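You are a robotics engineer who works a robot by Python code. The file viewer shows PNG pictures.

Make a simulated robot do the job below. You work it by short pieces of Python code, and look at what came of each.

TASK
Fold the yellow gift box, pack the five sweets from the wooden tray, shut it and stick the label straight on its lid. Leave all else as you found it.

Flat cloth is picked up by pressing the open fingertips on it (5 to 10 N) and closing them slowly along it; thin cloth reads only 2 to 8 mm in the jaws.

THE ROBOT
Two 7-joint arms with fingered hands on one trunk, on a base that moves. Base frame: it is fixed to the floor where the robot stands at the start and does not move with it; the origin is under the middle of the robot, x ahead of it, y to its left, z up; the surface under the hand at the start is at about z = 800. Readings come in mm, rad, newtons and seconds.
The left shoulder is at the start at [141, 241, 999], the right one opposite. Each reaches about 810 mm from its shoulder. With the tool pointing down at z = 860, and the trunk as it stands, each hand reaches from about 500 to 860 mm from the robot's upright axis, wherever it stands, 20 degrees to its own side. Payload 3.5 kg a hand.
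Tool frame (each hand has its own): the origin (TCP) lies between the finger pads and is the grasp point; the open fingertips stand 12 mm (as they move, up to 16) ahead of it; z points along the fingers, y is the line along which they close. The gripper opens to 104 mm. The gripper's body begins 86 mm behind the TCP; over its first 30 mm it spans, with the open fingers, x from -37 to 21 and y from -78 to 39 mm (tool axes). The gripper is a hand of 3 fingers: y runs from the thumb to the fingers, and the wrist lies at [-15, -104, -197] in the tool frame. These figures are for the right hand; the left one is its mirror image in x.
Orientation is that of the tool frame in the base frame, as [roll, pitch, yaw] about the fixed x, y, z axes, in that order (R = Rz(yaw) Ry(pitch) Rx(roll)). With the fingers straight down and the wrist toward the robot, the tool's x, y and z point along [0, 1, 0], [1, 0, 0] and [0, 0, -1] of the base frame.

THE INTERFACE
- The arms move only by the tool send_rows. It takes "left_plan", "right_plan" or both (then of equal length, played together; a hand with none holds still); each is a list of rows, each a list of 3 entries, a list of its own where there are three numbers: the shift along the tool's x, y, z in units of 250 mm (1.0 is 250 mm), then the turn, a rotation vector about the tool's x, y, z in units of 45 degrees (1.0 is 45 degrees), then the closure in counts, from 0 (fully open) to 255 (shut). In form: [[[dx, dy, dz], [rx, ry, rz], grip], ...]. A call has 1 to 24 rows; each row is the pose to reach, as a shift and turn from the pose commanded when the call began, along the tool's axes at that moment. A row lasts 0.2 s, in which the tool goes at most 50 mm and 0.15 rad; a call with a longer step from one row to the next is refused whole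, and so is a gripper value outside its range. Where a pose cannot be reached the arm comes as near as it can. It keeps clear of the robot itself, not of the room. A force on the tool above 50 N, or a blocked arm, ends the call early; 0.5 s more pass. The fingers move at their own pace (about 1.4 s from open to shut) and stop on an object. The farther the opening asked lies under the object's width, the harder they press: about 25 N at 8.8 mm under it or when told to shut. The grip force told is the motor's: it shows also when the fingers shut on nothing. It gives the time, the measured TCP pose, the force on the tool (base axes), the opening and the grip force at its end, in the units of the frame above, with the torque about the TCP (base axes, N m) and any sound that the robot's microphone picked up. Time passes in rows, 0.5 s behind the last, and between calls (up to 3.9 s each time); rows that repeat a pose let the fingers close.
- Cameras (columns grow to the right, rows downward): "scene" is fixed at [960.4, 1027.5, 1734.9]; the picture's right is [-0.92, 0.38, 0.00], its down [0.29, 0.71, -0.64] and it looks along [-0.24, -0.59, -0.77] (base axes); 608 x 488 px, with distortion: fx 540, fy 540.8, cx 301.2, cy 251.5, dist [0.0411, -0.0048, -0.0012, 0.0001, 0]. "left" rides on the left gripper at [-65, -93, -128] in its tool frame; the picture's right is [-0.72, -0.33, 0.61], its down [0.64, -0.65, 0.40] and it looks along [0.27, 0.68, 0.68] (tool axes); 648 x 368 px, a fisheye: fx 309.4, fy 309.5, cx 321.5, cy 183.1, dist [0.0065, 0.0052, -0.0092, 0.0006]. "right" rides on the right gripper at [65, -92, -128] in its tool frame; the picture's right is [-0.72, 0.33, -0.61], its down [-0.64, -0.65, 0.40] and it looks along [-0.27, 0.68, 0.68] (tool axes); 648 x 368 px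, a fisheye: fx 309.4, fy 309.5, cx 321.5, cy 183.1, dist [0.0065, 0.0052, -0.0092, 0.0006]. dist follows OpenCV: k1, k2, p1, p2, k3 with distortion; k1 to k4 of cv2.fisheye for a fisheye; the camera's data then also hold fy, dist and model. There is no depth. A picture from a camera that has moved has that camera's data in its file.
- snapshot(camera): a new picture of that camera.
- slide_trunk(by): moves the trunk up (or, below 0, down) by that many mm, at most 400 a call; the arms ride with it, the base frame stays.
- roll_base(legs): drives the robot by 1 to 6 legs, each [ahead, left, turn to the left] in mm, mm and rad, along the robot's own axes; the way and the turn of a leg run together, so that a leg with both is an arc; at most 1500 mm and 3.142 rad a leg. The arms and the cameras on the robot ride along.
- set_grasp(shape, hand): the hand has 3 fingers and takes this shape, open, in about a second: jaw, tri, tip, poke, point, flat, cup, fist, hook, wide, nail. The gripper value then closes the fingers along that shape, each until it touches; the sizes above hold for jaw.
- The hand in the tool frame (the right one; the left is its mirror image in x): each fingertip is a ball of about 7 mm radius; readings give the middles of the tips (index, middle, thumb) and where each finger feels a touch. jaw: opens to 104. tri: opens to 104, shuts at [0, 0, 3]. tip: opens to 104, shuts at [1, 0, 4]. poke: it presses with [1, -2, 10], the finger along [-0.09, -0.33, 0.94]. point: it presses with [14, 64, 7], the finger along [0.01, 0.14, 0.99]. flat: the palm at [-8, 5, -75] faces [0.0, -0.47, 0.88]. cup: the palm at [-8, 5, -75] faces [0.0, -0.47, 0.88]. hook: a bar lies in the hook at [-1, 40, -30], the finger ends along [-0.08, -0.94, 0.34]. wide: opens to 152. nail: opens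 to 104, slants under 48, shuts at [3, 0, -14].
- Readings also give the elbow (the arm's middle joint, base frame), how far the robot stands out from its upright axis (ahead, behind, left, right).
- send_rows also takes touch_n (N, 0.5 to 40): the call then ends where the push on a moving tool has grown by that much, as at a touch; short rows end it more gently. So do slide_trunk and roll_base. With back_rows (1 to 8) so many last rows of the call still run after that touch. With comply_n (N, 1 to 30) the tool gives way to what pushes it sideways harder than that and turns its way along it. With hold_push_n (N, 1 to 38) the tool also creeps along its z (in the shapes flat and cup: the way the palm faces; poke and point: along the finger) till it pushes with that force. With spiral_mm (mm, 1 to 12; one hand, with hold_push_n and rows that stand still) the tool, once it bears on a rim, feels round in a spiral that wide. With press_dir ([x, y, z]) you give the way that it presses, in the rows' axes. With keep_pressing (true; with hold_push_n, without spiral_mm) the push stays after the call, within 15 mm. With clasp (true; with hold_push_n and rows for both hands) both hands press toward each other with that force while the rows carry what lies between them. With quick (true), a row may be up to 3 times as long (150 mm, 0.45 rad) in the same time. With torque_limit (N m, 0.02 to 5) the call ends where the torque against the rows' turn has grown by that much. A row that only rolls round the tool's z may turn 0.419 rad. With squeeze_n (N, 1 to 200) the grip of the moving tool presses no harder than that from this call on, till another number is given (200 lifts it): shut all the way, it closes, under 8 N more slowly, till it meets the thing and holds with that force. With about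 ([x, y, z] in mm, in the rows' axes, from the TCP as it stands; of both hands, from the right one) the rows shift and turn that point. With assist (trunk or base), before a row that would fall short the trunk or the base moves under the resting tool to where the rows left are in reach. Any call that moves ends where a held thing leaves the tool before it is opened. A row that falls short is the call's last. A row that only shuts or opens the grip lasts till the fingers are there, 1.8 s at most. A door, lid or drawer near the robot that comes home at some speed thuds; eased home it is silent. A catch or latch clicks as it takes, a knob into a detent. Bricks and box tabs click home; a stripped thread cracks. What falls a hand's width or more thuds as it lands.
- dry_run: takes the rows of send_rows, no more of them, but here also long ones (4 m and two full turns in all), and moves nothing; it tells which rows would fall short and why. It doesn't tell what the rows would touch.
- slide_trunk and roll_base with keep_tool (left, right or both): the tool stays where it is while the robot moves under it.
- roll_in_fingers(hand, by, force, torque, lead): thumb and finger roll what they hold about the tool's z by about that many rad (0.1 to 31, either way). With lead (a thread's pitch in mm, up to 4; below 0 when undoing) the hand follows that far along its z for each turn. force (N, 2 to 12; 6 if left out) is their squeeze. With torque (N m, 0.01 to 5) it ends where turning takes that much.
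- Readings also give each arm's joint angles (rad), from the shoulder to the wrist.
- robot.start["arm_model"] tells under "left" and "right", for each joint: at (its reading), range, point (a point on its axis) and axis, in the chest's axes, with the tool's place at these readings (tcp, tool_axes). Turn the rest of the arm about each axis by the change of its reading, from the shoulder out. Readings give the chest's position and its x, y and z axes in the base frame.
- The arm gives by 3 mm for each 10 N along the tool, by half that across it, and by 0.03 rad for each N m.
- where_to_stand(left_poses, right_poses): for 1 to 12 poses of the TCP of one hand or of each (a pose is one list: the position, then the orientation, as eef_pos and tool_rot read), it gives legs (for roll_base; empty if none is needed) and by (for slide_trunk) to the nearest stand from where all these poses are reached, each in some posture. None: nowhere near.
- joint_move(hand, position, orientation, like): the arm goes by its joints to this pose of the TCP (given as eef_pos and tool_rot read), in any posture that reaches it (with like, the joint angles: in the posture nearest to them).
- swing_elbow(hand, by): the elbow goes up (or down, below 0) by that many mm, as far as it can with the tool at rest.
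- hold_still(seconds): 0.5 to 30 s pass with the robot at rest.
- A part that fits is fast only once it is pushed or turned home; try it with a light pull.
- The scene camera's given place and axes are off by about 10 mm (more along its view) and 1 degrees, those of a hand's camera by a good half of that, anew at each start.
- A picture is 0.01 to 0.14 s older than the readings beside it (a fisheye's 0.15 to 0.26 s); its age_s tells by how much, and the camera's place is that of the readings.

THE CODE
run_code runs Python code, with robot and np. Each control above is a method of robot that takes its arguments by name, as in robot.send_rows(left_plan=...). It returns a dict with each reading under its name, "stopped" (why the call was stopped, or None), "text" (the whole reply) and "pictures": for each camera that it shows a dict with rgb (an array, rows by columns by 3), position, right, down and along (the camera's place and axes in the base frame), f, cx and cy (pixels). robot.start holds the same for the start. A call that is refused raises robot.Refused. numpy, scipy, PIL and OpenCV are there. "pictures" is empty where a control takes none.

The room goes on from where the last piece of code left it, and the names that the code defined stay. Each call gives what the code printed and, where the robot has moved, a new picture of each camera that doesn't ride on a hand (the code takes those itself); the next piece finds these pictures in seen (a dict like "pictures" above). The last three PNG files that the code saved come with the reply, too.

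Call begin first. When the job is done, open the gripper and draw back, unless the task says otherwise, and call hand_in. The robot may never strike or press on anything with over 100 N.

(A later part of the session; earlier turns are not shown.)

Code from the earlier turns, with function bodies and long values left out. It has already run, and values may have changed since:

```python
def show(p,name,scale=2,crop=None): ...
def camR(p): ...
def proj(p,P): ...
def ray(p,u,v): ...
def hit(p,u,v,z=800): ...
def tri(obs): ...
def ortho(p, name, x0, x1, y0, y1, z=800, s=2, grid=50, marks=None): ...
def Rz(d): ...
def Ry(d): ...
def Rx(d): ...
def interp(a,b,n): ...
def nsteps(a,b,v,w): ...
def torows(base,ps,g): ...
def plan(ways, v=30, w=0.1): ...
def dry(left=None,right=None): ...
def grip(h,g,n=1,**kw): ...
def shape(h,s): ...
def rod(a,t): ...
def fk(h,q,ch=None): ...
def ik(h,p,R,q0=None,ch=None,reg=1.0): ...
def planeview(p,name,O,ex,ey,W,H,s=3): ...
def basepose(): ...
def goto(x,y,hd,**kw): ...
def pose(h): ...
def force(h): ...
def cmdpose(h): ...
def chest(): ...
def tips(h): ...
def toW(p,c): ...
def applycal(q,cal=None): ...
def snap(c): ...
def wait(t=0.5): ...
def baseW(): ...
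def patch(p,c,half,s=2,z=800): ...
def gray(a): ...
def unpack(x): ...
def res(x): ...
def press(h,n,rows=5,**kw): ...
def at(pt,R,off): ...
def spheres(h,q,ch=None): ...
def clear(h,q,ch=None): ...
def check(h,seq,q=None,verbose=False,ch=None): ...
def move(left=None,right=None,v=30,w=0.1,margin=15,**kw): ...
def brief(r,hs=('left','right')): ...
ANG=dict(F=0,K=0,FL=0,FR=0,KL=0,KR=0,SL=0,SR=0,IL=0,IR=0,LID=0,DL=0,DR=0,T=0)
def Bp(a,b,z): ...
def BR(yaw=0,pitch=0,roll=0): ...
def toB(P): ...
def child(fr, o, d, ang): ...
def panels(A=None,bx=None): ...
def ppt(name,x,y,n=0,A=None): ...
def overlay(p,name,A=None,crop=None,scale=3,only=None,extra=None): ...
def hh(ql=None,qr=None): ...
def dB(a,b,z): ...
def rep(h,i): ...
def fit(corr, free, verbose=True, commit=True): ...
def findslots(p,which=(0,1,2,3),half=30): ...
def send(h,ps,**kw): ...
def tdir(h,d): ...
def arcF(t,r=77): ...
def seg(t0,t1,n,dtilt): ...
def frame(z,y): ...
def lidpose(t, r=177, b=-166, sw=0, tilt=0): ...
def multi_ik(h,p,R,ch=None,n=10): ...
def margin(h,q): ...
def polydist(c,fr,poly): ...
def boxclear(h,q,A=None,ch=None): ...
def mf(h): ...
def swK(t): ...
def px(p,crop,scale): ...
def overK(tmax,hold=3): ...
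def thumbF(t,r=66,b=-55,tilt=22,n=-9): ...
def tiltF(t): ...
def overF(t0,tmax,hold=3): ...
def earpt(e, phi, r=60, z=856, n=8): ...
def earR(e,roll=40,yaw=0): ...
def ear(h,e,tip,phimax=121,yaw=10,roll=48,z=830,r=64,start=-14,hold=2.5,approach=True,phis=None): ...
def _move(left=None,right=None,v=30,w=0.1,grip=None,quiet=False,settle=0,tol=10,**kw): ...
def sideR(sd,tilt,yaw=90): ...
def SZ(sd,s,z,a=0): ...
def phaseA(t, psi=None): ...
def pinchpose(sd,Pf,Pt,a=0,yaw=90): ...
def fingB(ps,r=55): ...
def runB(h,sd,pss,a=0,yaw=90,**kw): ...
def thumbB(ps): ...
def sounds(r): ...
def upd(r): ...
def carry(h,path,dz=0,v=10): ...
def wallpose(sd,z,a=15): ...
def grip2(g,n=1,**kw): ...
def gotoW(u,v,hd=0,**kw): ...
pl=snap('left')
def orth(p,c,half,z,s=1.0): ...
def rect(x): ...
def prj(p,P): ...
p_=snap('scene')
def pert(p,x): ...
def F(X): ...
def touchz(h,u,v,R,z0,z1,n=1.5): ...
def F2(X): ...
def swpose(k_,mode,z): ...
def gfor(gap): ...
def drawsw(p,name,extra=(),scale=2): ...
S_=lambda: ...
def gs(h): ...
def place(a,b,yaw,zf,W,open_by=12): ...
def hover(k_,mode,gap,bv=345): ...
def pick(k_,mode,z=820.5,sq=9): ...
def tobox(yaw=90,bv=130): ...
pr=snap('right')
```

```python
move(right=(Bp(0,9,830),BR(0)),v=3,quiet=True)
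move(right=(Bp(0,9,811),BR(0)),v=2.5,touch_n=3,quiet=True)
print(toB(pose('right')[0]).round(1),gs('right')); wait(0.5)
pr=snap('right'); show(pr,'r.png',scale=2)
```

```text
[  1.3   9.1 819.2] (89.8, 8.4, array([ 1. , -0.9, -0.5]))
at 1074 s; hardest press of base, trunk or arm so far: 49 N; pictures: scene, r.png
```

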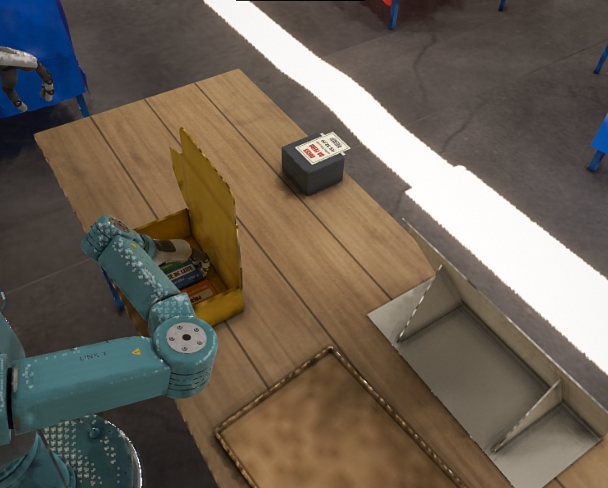

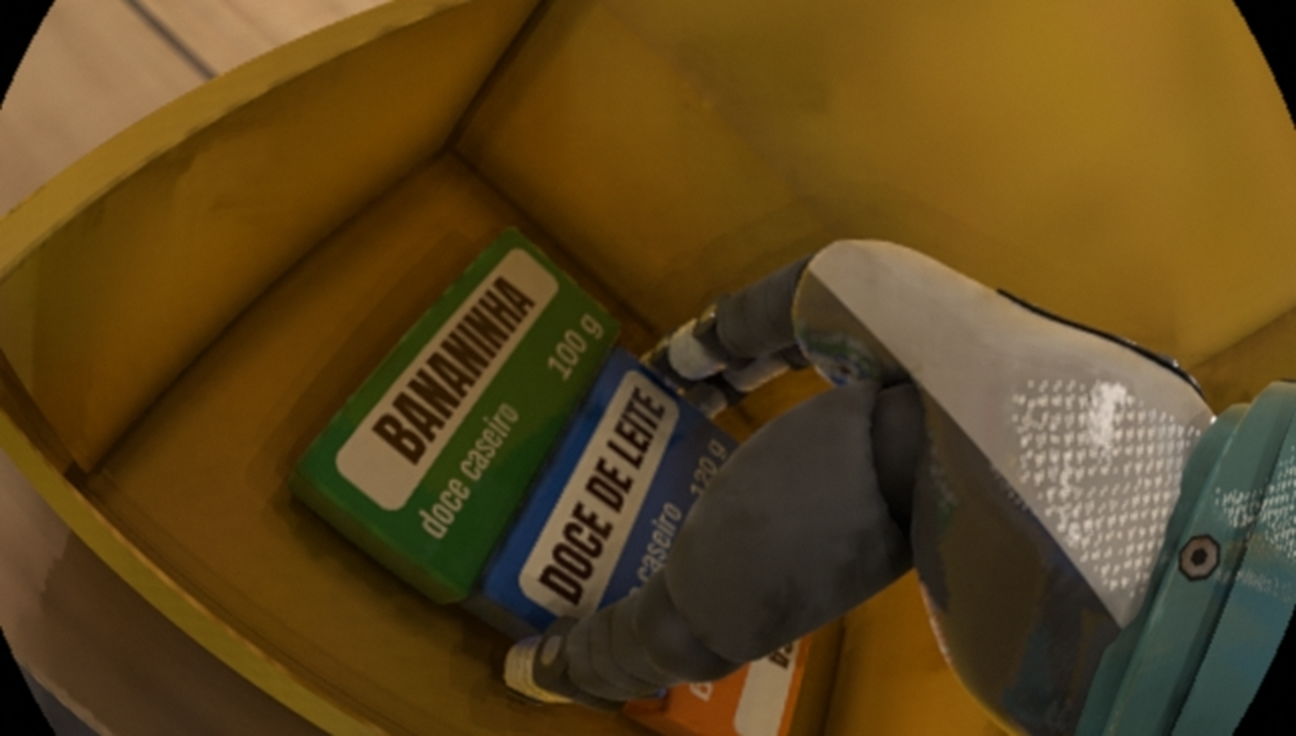

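```python
move(right=(Bp(0,9,817.5),BR(0)),v=2,quiet=True); print(gs('right'))
grip('right',gfor(100),2)
move(right=(Bp(0,9,845),BR(0)),v=8,quiet=True); print(gs('right'))
move(right=(Bp(-8,5,925),BR(0)),v=30,quiet=True)
move(right=(Bp(-15,-30,935),BR(80)),v=40,w=0.14,quiet=True); wait(0.5)
pr=snap('right'); ortho(pr,'o1.png',870,1070,-10,260,821,3.5,grid=25)
pr=hover('red','w',53+20,430)
```

```text
(89.8, 8.6, array([0.1, 0.9, 1.1]))
(96.4, 0.1, array([-0.1,  0.9, -0.3]))
[1325.0, 669.5, -2.966] None
[861.2 751.8 864.9] [861.1 753.6 865. ]
at 1091 s; hardest press of base, trunk or arm so far: 49 N; pictures: scene, o1.png, r.png
```

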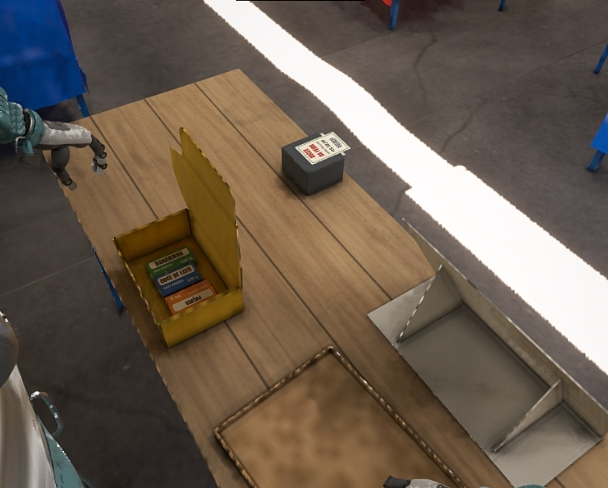

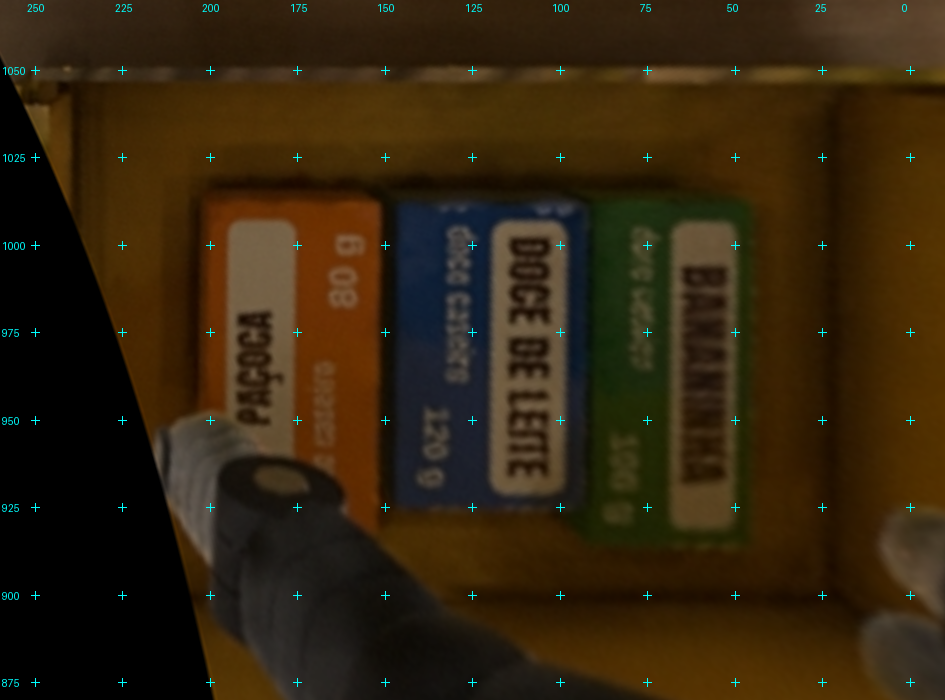

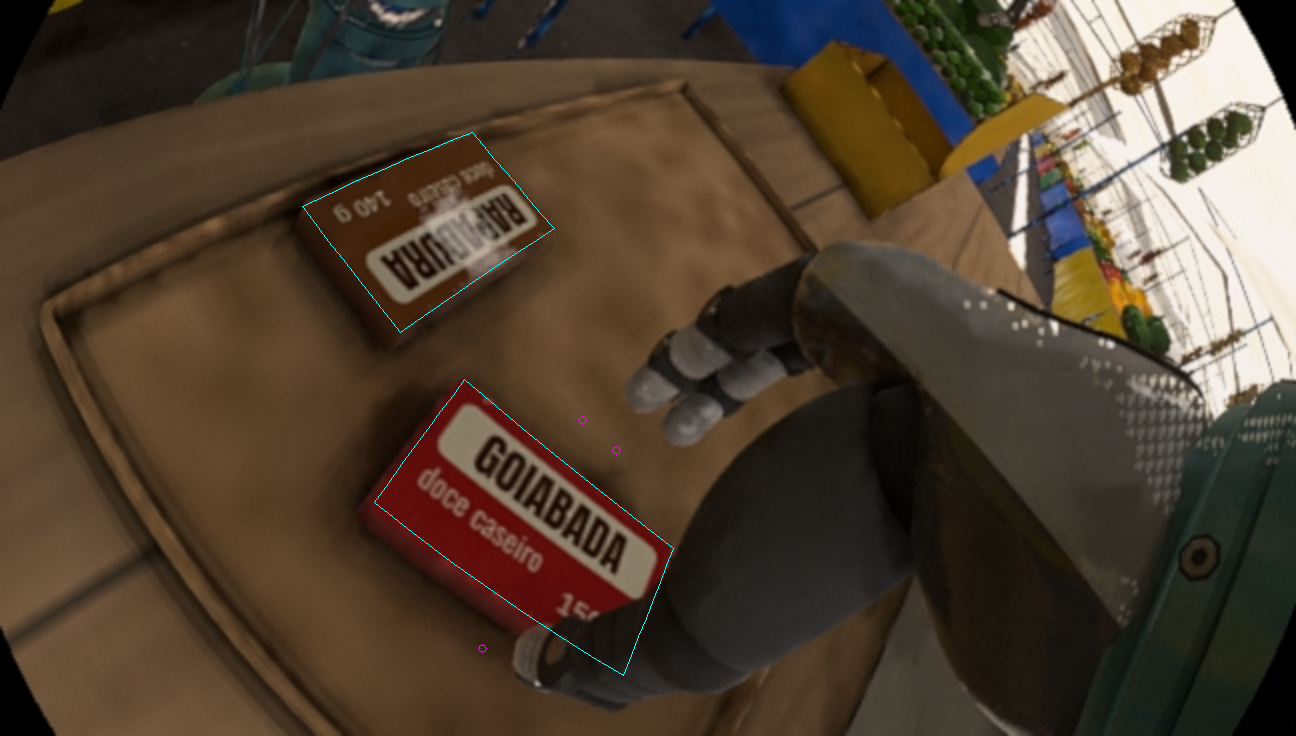

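```python
pick('red','w'); tobox(); place(4,-33,90,836,53,10)
wait(0.5); pr=snap('right'); ortho(pr,'o1.png',870,1070,-10,260,841,3.5,grid=25)
pr=hover('brown','l',103,400)
```

```text
down [860.6 754.6 819.9] [ 0.3 -1.2 -0.5]
(51.6, 8.9, array([-1. ,  0.1, -0.2]))
(51.2, 8.7, array([-0.1, -0.5, -1.5]))
[1395.8, 385.9, -2.957] None
above [  5.3 -32.7 857. ] (50.3, 8.7, array([-0.2, -0.5, -0.9]))
down [  5.9 -33.3 837.8] (50.4, 8.9, array([ 0.1,  0.4, -0.4]))
up (64.3, 0.0, array([0.5, 0.1, 0.4]))
[1332.8, 649.2, -2.96] None
[975.3 719.  867.3] [975.5 719.  865. ]
at 1123 s; hardest press of base, trunk or arm so far: 49 N; pictures: scene, o1.png, r.png
```

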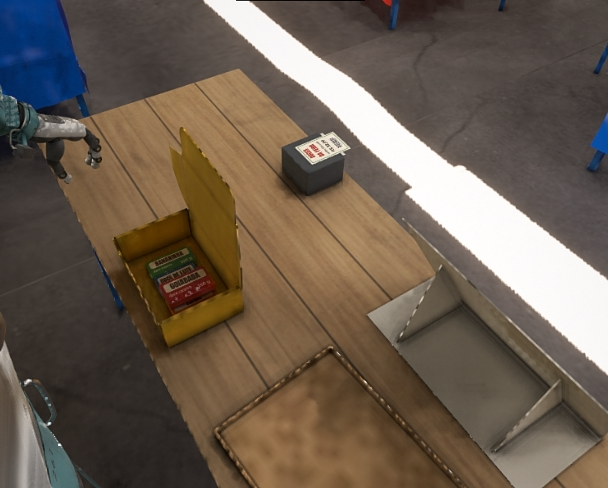

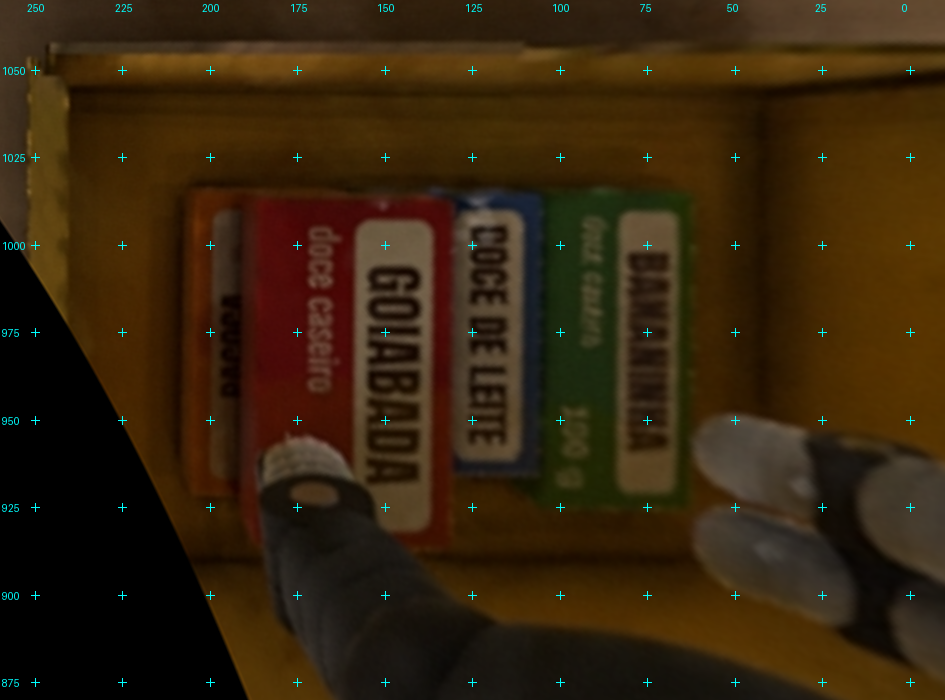

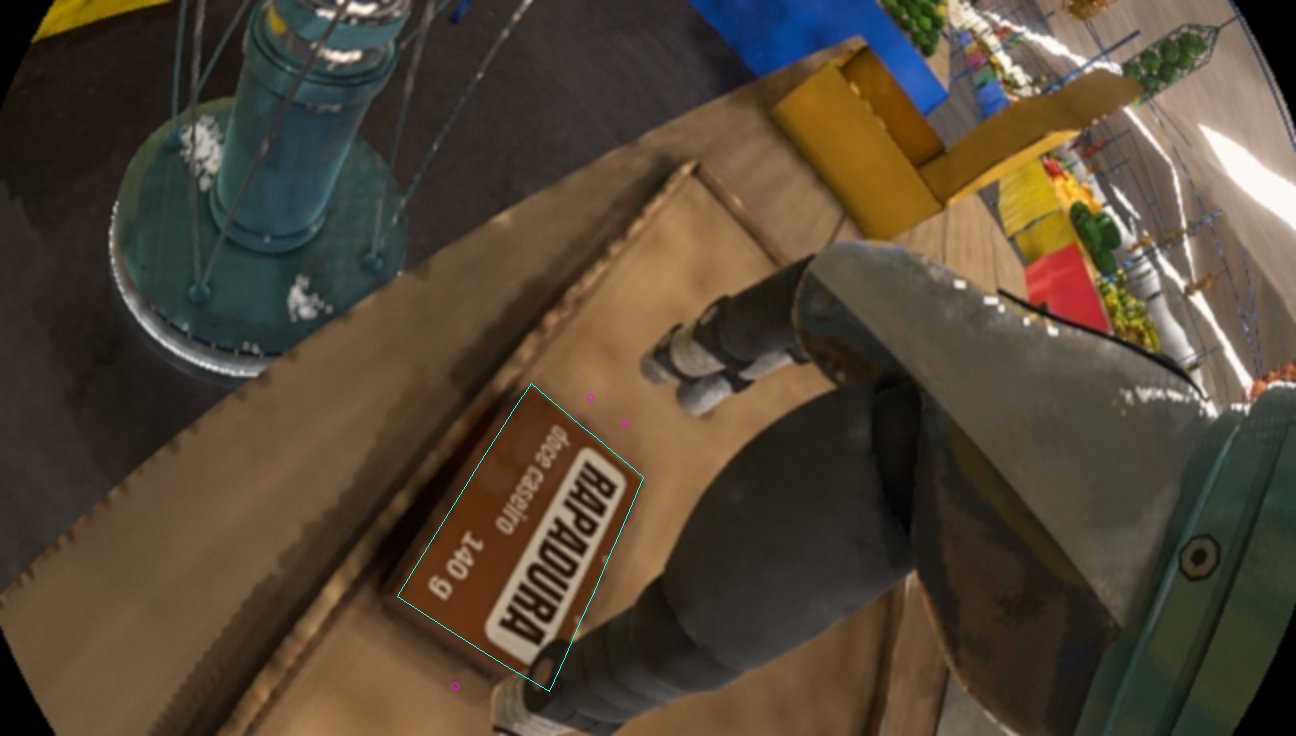

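```python
pick('brown','l',820); tobox(60); place(2,32,0,836,92,11)
move(right=(Bp(-15,-30,935),BR(80)),v=40,w=0.14,quiet=True); wait(0.5)
pr=snap('right'); ortho(pr,'o1.png',870,1070,-10,260,841,3.5,grid=25); overlay(pr,'r.png',scale=2)
```

```text
down [976.7 718.1 818.3] [-1.1 -0.3  0.5]
(92.7, 8.2, array([ 0.6, -0.2,  0.8]))
(94.2, 8.9, array([-0.1, -0.3, -1.1]))
[1391.5, 386.5, -2.955] None
above [  1.8  32.6 858. ] (93.6, 8.8, array([-0.1,  1.1, -1.7]))
down [  2.5  32.9 838.4] (92.0, 8.9, array([ 0.3,  0.1, -0.8]))
up (101.5, 0.2, array([-0.5,  0.2,  0.3]))
at 1149 s; hardest press of base, trunk or arm so far: 49 N; pictures: scene, o1.png, r.png
```

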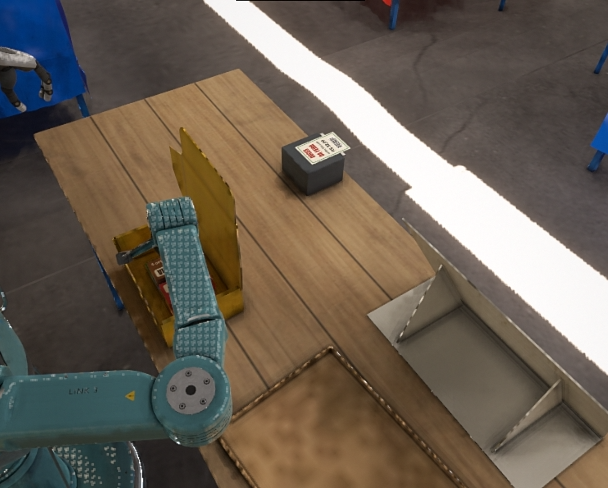

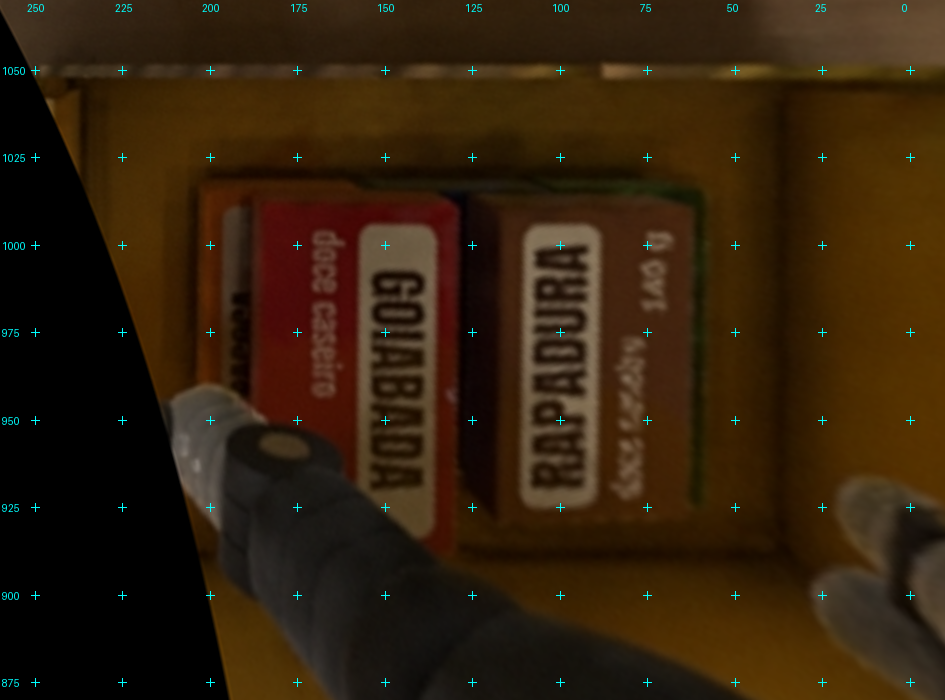

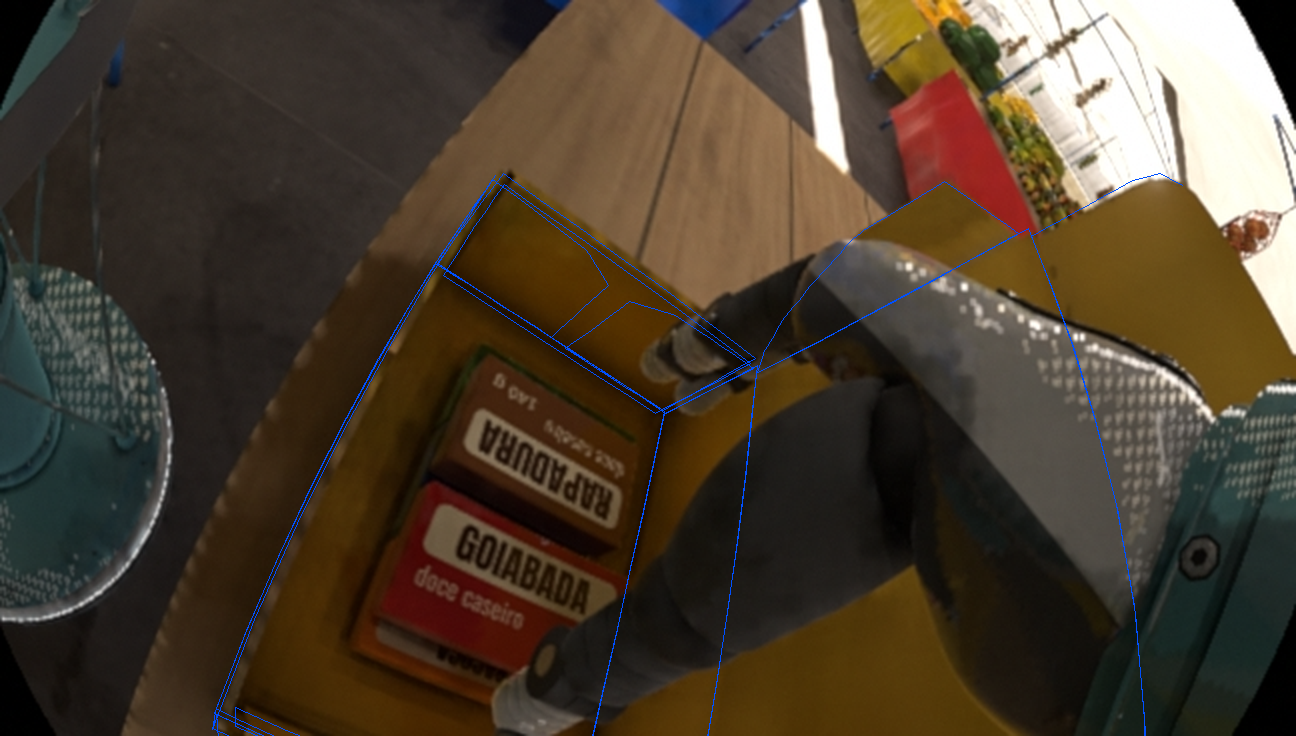

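```python
move(right=(Bp(-110,-200,1000),BR(35)),v=45,w=0.14,quiet=True)
gotoW(1520,124,180)
move(left=(Bp(-110,150,990),BR(-35)),right=(Bp(-110,-150,990),BR(35)),v=45,w=0.14,quiet=True); wait(0.5)
PN=panels()
print(type(PN), list(PN.keys()) if hasattr(PN,'keys') else len(PN))
for k_ in ['K','LID','DL','T','F','IL']:
    try: print(k_,np.round([toB(q) for q in PN[k_]],1).tolist())
    except Exception as e: print(k_,e,PN[k_])
pl=snap('left'); overlay(pl,'l.png',scale=2)
pr=snap('right'); overlay(pr,'r.png',scale=2)
p_=snap('scene'); overlay(p_,'s.png',crop=(80,110,300,360),scale=4)
```

```text
Traceback (most recent call last):
  File "code130", line 1, in <module>
    move(right=(Bp(-110,-200,1000),BR(35)),v=45,w=0.14,quiet=True)
    ~~~~^^^^^^^^^^^^^^^^^^^^^^^^^^^^^^^^^^^^^^^^^^^^^^^^^^^^^^^^^^
  File "code23", line 31, in move
    if wv[0]<min(margin,now-2) or err>8: raise RuntimeError('guard: %s clearance %.0f %s, ik err %.1f q=%s'%(h,*wv,err,np.round(q,2).tolist()))
                                         ^^^^^^^^^^^^^^^^^^^^^^^^^^^^^^^^^^^^^^^^^^^^^^^^^^^^^^^^^^^^^^^^^^^^^^^^^^^^^^^^^^^^^^^^^^^^^^^^^^^^^^
RuntimeError: guard: right clearance 222 upper/tray, ik err 13.8 q=[2.24, 1.28, -1.58, 2.5, 1.67, -1.22, 0.67]
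at 1149 s; hardest press of base, trunk or arm so far: 49 N; pictures: none, as the robot has not moved
```

```python
move(right=(Bp(-15,-100,980),BR(70)),v=45,w=0.14,quiet=True)
gotoW(1560,124,180)
move(left=(Bp(-90,150,990),BR(-40)),right=(Bp(-90,-150,990),BR(40)),v=45,w=0.14,quiet=True); wait(0.5)
PN=panels()
print(type(PN), list(PN.keys()) if hasattr(PN,'keys') else len(PN))
for k_ in ['K','LID','DL','T','F','IL']:
    try: print(k_,np.round([toB(q) for q in PN[k_]],1).tolist())
    except Exception as e: print(k_,e,PN[k_])
pl=snap('left'); overlay(pl,'l.png',scale=2)
pr=snap('right'); overlay(pr,'r.png',scale=2)
p_=snap('scene'); overlay(p_,'s.png',crop=(80,110,300,360),scale=4)
```

```text
[1515.0, 393.9, -2.962] None
<class 'dict'> ['floor', 'F', 'FL', 'FR', 'K', 'KL', 'KR', 'LID', 'T', 'DL', 'SL', 'IL', 'DR', 'SR', 'IR']
K operands could not be broadcast together with shapes (4,2) (3,)  ((array([885.9, 124.6, 801. ]), array([-0.,  0.,  1.]), array([-0., -1.,  0.]), array([ 1., -0.,  0.])), [(0, -122), (77, -122), (77, 122), (0, 122)])
LID operands could not be broadcast together with shapes (4,2) (3,)  ((array([883.2, 124.6, 878. ]), array([-0.,  0.,  1.]), array([-0., -1.,  0.]), array([ 1., -0.,  0.])), [(0, -116.5), (161, -116.5), (161, 116.5), (0, 116.5)])
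DL operands could not be broadcast together with shapes (8,2) (3,)  ((array([882.8,   8.1, 878. ]), array([-0., -1.,  0.]), array([ 0., -0., -1.]), array([ 1., -0.,  0.])), [(0, -1), (14, -5), (30, -16), (46, -37), (64, -67), (66, -77), (66, -130), (0, -156)])
T operands could not be broadcast together with shapes (8,2) (3,)  ((array([ 877.6,  124.6, 1038.9]), array([-0.,  0.,  1.]), array([-0., -1.,  0.]), array([ 1., -0.,  0.])), [(0, -111), (52, -111), (64, -106), (69, -94), (69, 94), (64, 106), (52, 111), (0, 111)])
F operands could not be broadcast together with shapes (4,2) (3,)  ((array([1051.9,  124. ,  801. ]), array([ 0., -0.,  1.]), array([0., 1., 0.]), array([-1.,  0.,  0.])), [(0, -122), (77, -122), (77, 122), (0, 122)])
IL operands could not be broadcast together with shapes (4,2) (3,)  ((array([968.5,   6.3, 880. ]), array([ 0.,  0., -1.]), array([ 1., -0.,  0.]), array([-0., -1., -0.])), [(0, -79), (78, -76), (78, 76), (0, 79)])
at 1154 s; hardest press of base, trunk or arm so far: 49 N; pictures: scene, l.png, r.png, s.png
```

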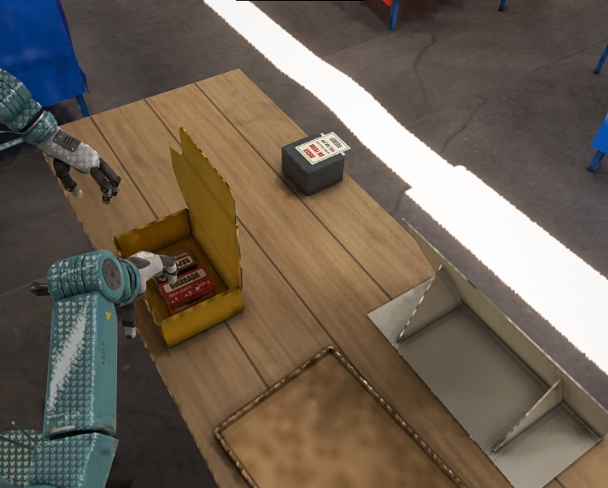

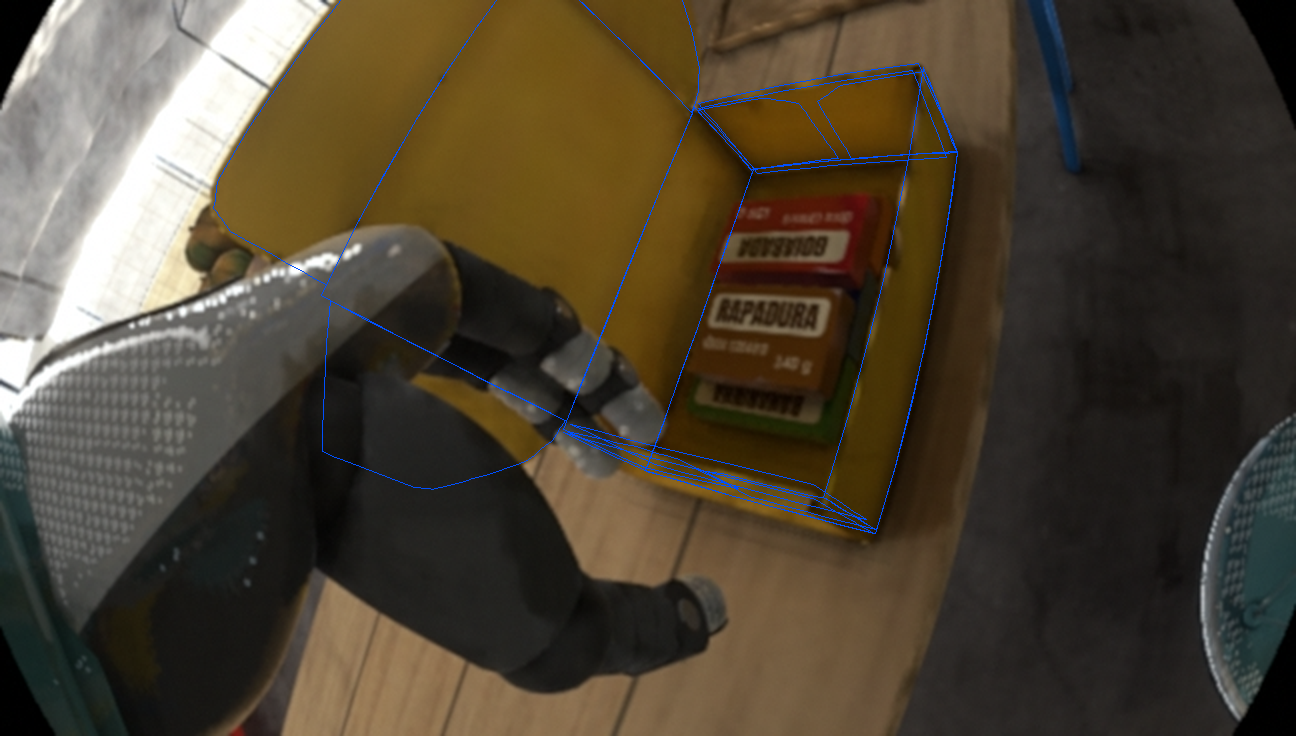

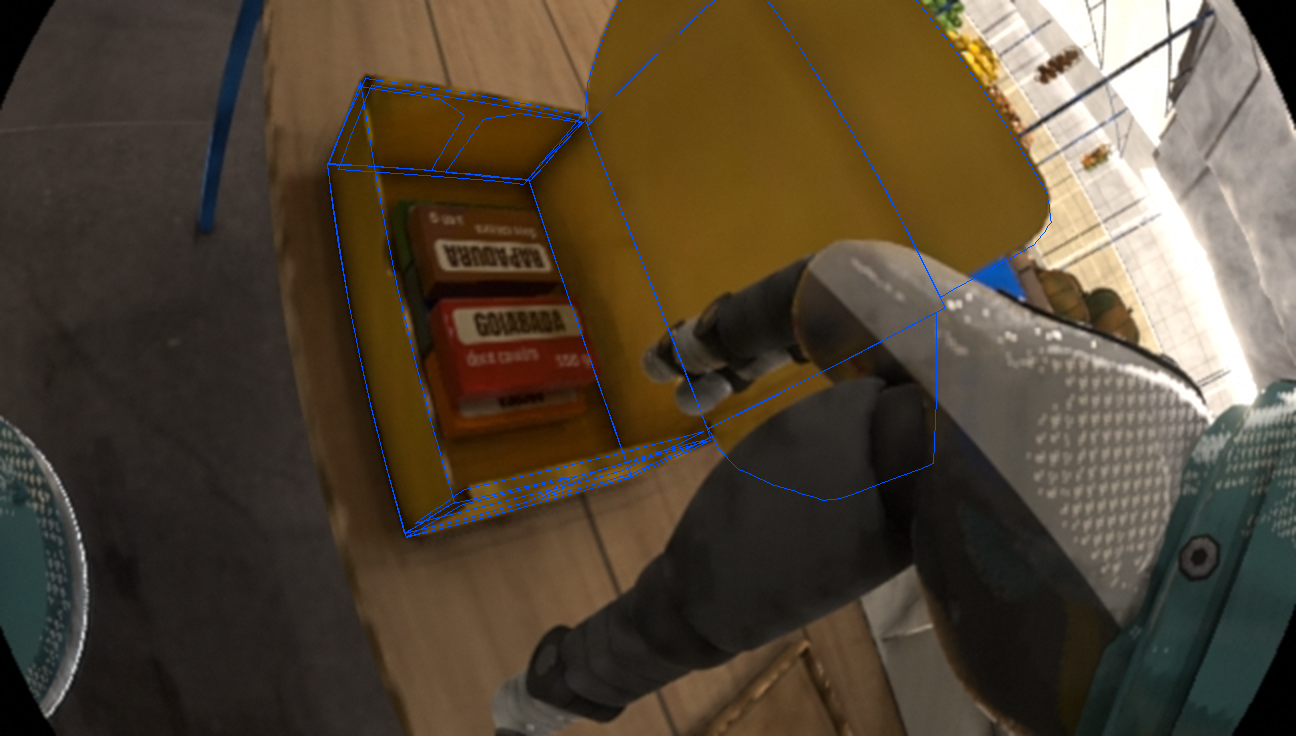

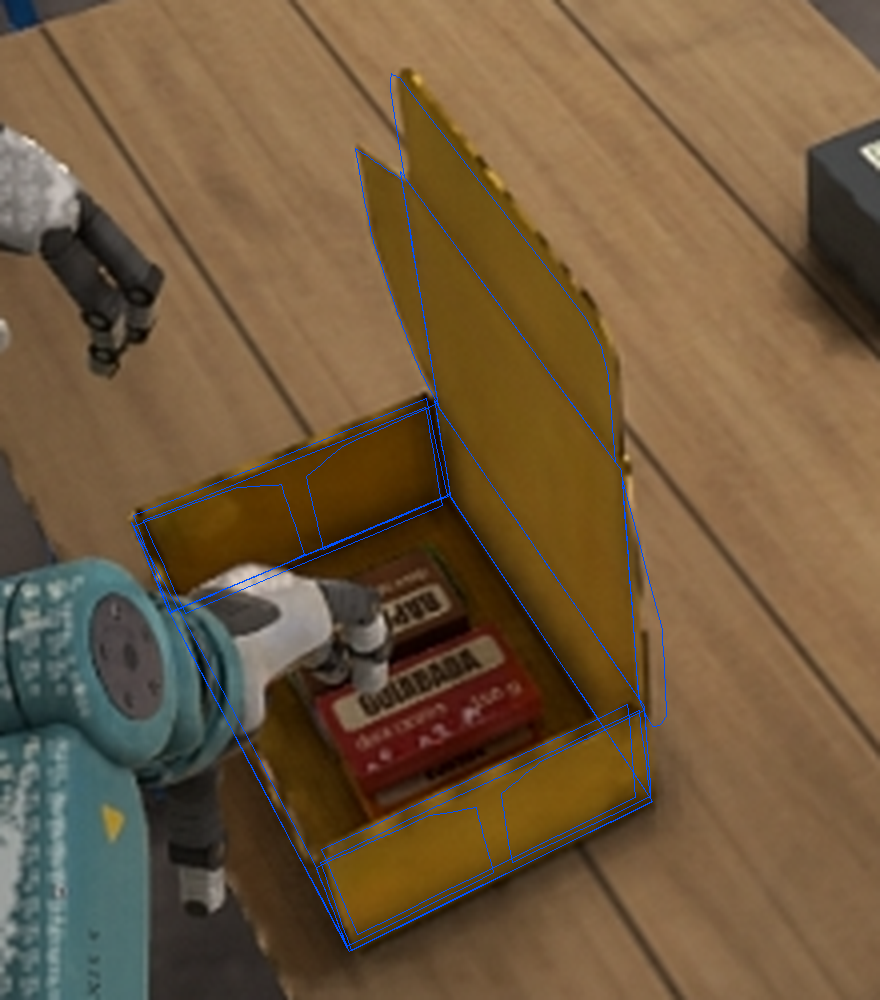

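```python
HA,HZ=85.7,878.
def er(th): t=np.radians(th); return dB(-np.cos(t),0,np.sin(t))
def ed(th): t=np.radians(th); return dB(-np.sin(t),0,-np.cos(t))
def eb(): return dB(0,1,0)
def LP(th,r,d=0,b=0): return Bp(HA,b,HZ)+r*er(th)+d*ed(th)
def et(th,ph): p=np.radians(ph); return np.cos(p)*er(th)+np.sin(p)*ed(th)
def nt(th,ph): p=np.radians(ph); return np.sin(p)*er(th)-np.cos(p)*ed(th)
def ef(sd,th,ph): p=np.radians(ph); return np.cos(p)*sd*eb()+np.sin(p)*ed(th)
def nf(sd,th,ph): p=np.radians(ph); return np.sin(p)*sd*eb()-np.cos(p)*ed(th)
def RYZ(y,z):
    z=z/np.linalg.norm(z); y=y-z*(y@z); y/=np.linalg.norm(y); return np.stack([np.cross(y,z),y,z],1)
PC=np.array([0,-0.5,3.5])
def tuckpose(ph,lead,s=52,th=92,b=0):
    R=RYZ(nt(th,ph+lead),-et(th,ph+lead)); return LP(th,161,0,b)+s*et(th,ph)-R@PC,R
seq=[tuckpose(0,15,110),tuckpose(0,10),tuckpose(15,25),tuckpose(45,20),tuckpose(75,5),tuckpose(100,-10),tuckpose(100,-10,120)]
for q in seq: print(toB(q[0]).round())
print(check('right',[(Bp(-20,-60,1130),BR(15,0))]+seq,verbose=True))
print(S_()['chest position'],S_()['trunk travel left (down, up)'])
```

```text
[  95.   -0. 1152.]
[  93.   -0. 1094.]
[  78.    0. 1093.]
[  53.   -0. 1079.]
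[  38.   -0. 1055.]
[  36.    0. 1032.]
[ -31.   -0. 1023.]
right clear 117 cam/table err 0.0 q [1.63, 0.17, -2.04, 1.88, -0.83, -2.0, 1.8] elbow [1167.   388.8 1046. ]
((np.float64(116.79448315729834), 'cam/table'), np.float64(0.011052985854435687), array([ 1.6,  0.2, -2. ,  1.9, -0.8, -2. ,  1.8]))
[1437.3, 383.2, 1109.8] [-204.0, 550.0]
at 1154 s; hardest press of base, trunk or arm so far: 49 N; pictures: none, as the robot has not moved
```

```python
def qs(h,seq,ch=None,q=None):
    q=np.array(S_()[h+'_joint angles']) if q is None else q
    for P,R in seq:
        o=ik(h,P,R,q,ch); q=o[0]; print(toB(P).round(),np.round(q,2).tolist(),np.round(o[1:],1))
qs('right',[(Bp(-20,-60,1130),BR(15,0))]+seq)
d=dry(right=[(Bp(-20,-60,1130),BR(15,0))]+seq); print(d['text'] if isinstance(d,dict) else d)
```

```text
[ -20.  -60. 1130.] [2.19, 0.41, -1.38, 1.53, 1.42, -1.52, 0.88] [0. 0.]
[  95.   -0. 1152.] [2.21, 0.03, -1.51, 0.96, 1.17, -1.36, 0.96] [0. 0.]
[  93.   -0. 1094.] [2.13, 0.05, -1.53, 1.01, 1.18, -1.35, 0.99] [0. 0.]
[  78.    0. 1093.] [2.04, 0.24, -1.63, 1.64, 0.51, -1.4, 1.53] [0. 0.]
[  53.   -0. 1079.] [1.95, 0.24, -1.84, 1.85, -0.08, -1.63, 1.83] [0. 0.]
[  38.   -0. 1055.] [1.86, 0.18, -2.02, 1.81, -0.42, -1.8, 1.96] [0. 0.]
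[  36.    0. 1032.] [1.77, 0.11, -2.14, 1.66, -0.61, -1.89, 2.05] [0. 0.]
[ -31.   -0. 1023.] [1.63, 0.17, -2.04, 1.88, -0.83, -2.0, 1.8] [0. 0.]
every row is in reach
right fingertips at the last pose, as now bent (base frame): [[959.0, 291.0, 1079.0], [955.0, 308.0, 1079.0], [962.0, 298.0, 962.0]]
every row is in reach
right fingertips at the last pose, as now bent (base frame): [[959.0, 291.0, 1079.0], [955.0, 308.0, 1079.0], [962.0, 298.0, 962.0]]
at 1154 s; hardest press of base, trunk or arm so far: 49 N; pictures: scene
```

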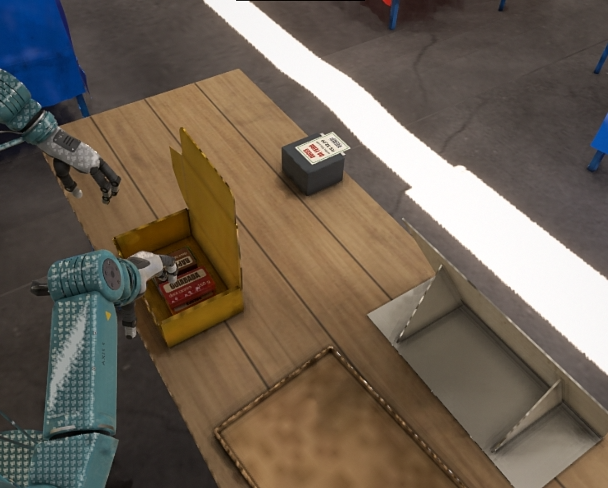

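```python
grip('right',gfor(45),1)
move(left=(Bp(-30,290,1010),BR(-75,0)),right=(Bp(-40,-70,1140),BR(15,0)),v=45,w=0.14,quiet=True)
move(right=tuckpose(0,10,110),v=35,w=0.14,quiet=True)
move(right=tuckpose(0,5,52),v=15,quiet=True); wait(0.5)
print([toB(t).round(1) for t in tips('right')],force('right').round(1))
pl=snap('left'); overlay(pl,'l.png',scale=2)
pr=snap('right'); overlay(pr,'r.png',scale=2)
```

```text
[array([ 123.3,    6.9, 1090.5]), array([ 124.7,  -11.4, 1090.3]), array([  63.6,    0.6, 1088.4])] [0.2 0.3 0.3]
at 1162 s; hardest press of base, trunk or arm so far: 49 N; pictures: scene, l.png, r.png
```

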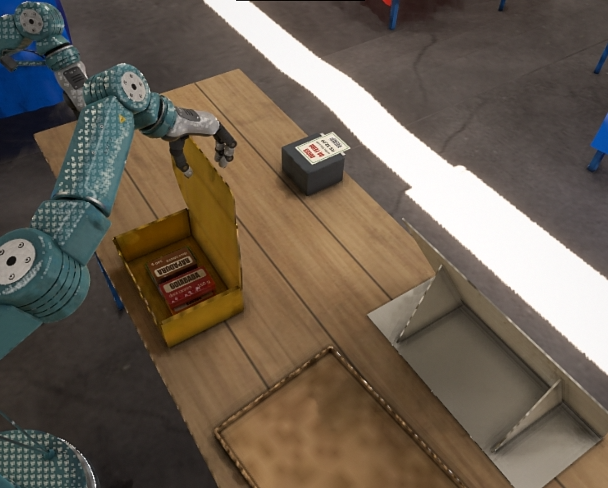

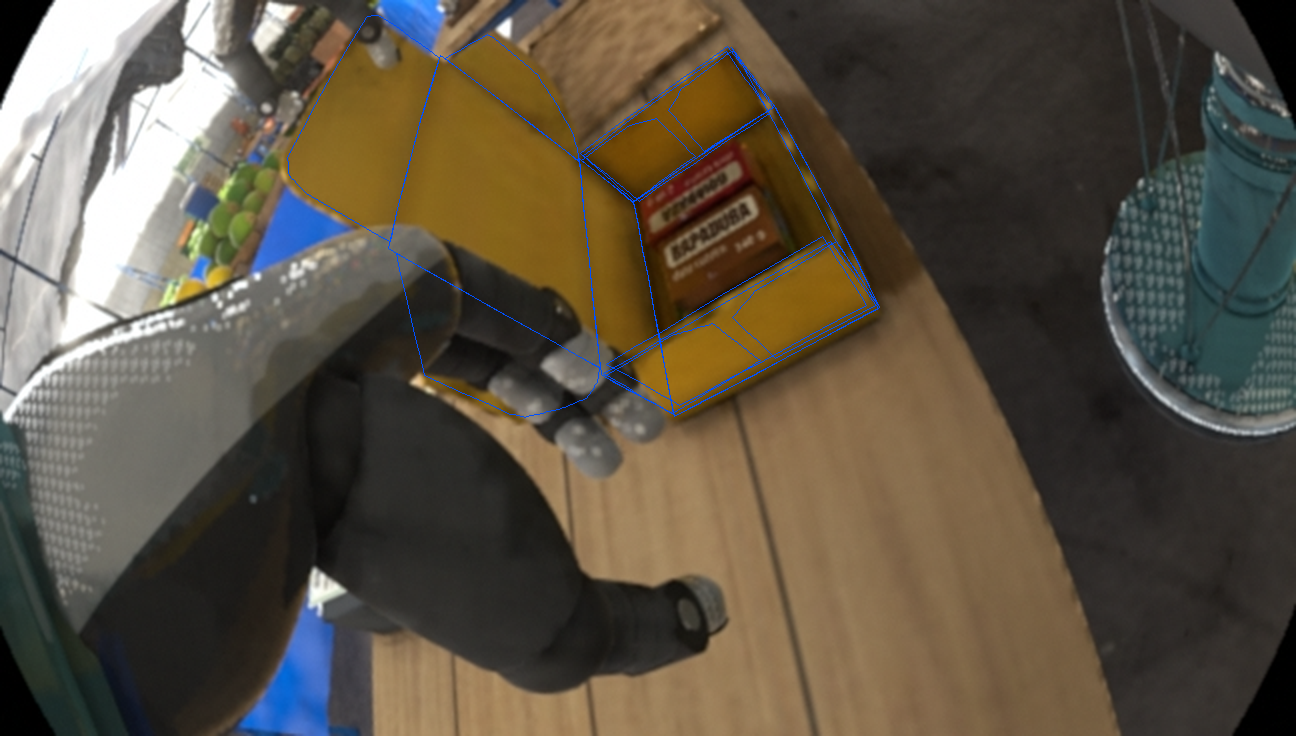

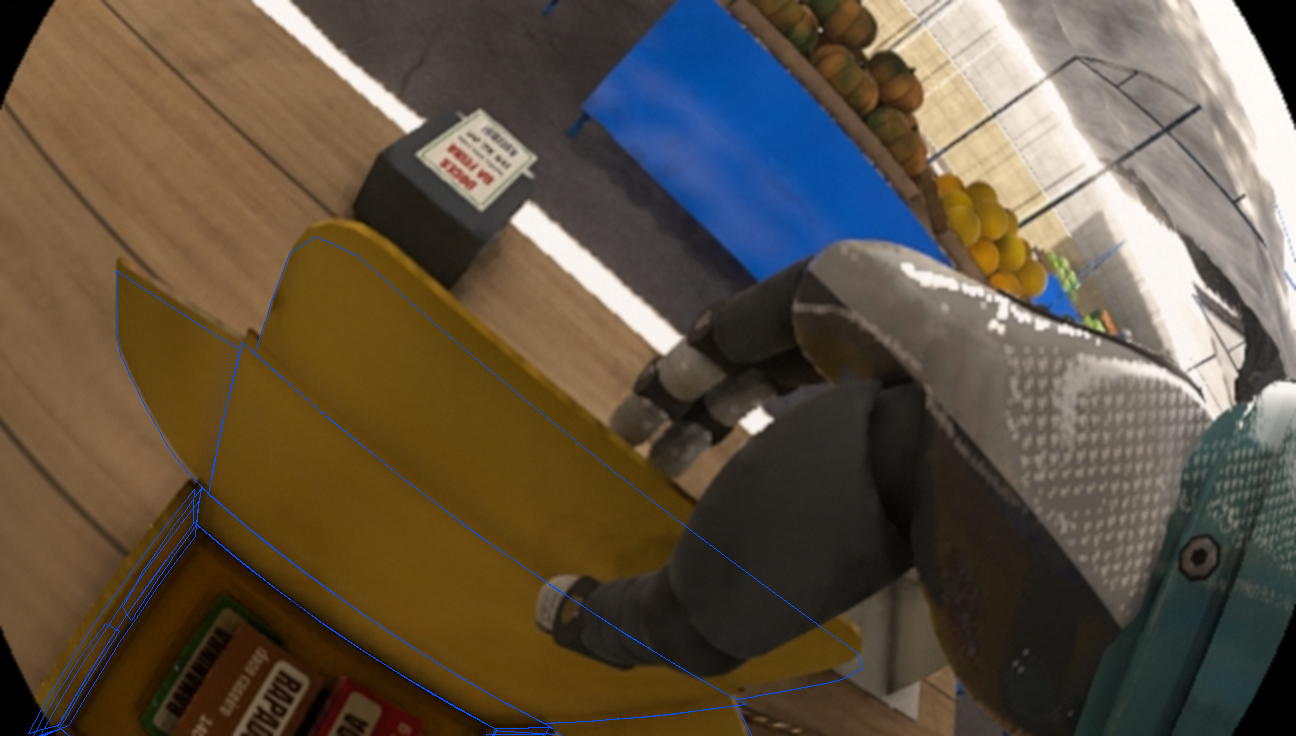

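```python
grip('right',255,2,squeeze_n=200); print(gs('right'))
def fB(h): f=force(h); return np.array([f@dB(1,0,0),f@dB(0,1,0),f[2]]).round(1)
def runT(lst,**kw):
    move(right=[tuckpose(*x) for x in lst],v=6,w=0.07,quiet=True,**kw)
    print(lst[-1],'F',fB('right'),'gap',gs('right')[:2],'tips',[toB(t).round(0) for t in tips('right')],'tq',S_()['right_ft_torque'])
runT([(2,15),(6,25)])
runT([(12,28),(18,30)])
runT([(24,30),(30,28)])
ANG['T']=30
pl=snap('left'); overlay(pl,'l.png',scale=2)
p_=snap('scene'); overlay(p_,'s.png',crop=(80,90,300,340),scale=4)
```

```text
(0.0, 24.4, array([1. , 0.4, 0.5]))
(6, 25) F [-1.6 -0.3 -0.1] gap (0.0, 25.0) tips [array([  94.,    5., 1094.]), array([  94.,  -11., 1092.]), array([  82.,   -1., 1089.])] tq [0.0, -0.19, -0.06]
(18, 30) F [-0.6 -0.8 -0.4] gap (0.0, 24.8) tips [array([  78.,    7., 1092.]), array([  79.,  -10., 1091.]), array([  69.,    1., 1084.])] tq [0.1, -0.37, -0.02]
(30, 28) F [-1.9 -0.4  0.5] gap (0.0, 25.2) tips [array([  71.,    5., 1089.]), array([  73.,  -11., 1088.]), array([  62.,   -0., 1080.])] tq [0.04, -0.43, -0.05]
at 1169 s; hardest press of base, trunk or arm so far: 49 N; pictures: scene, l.png, s.png
```

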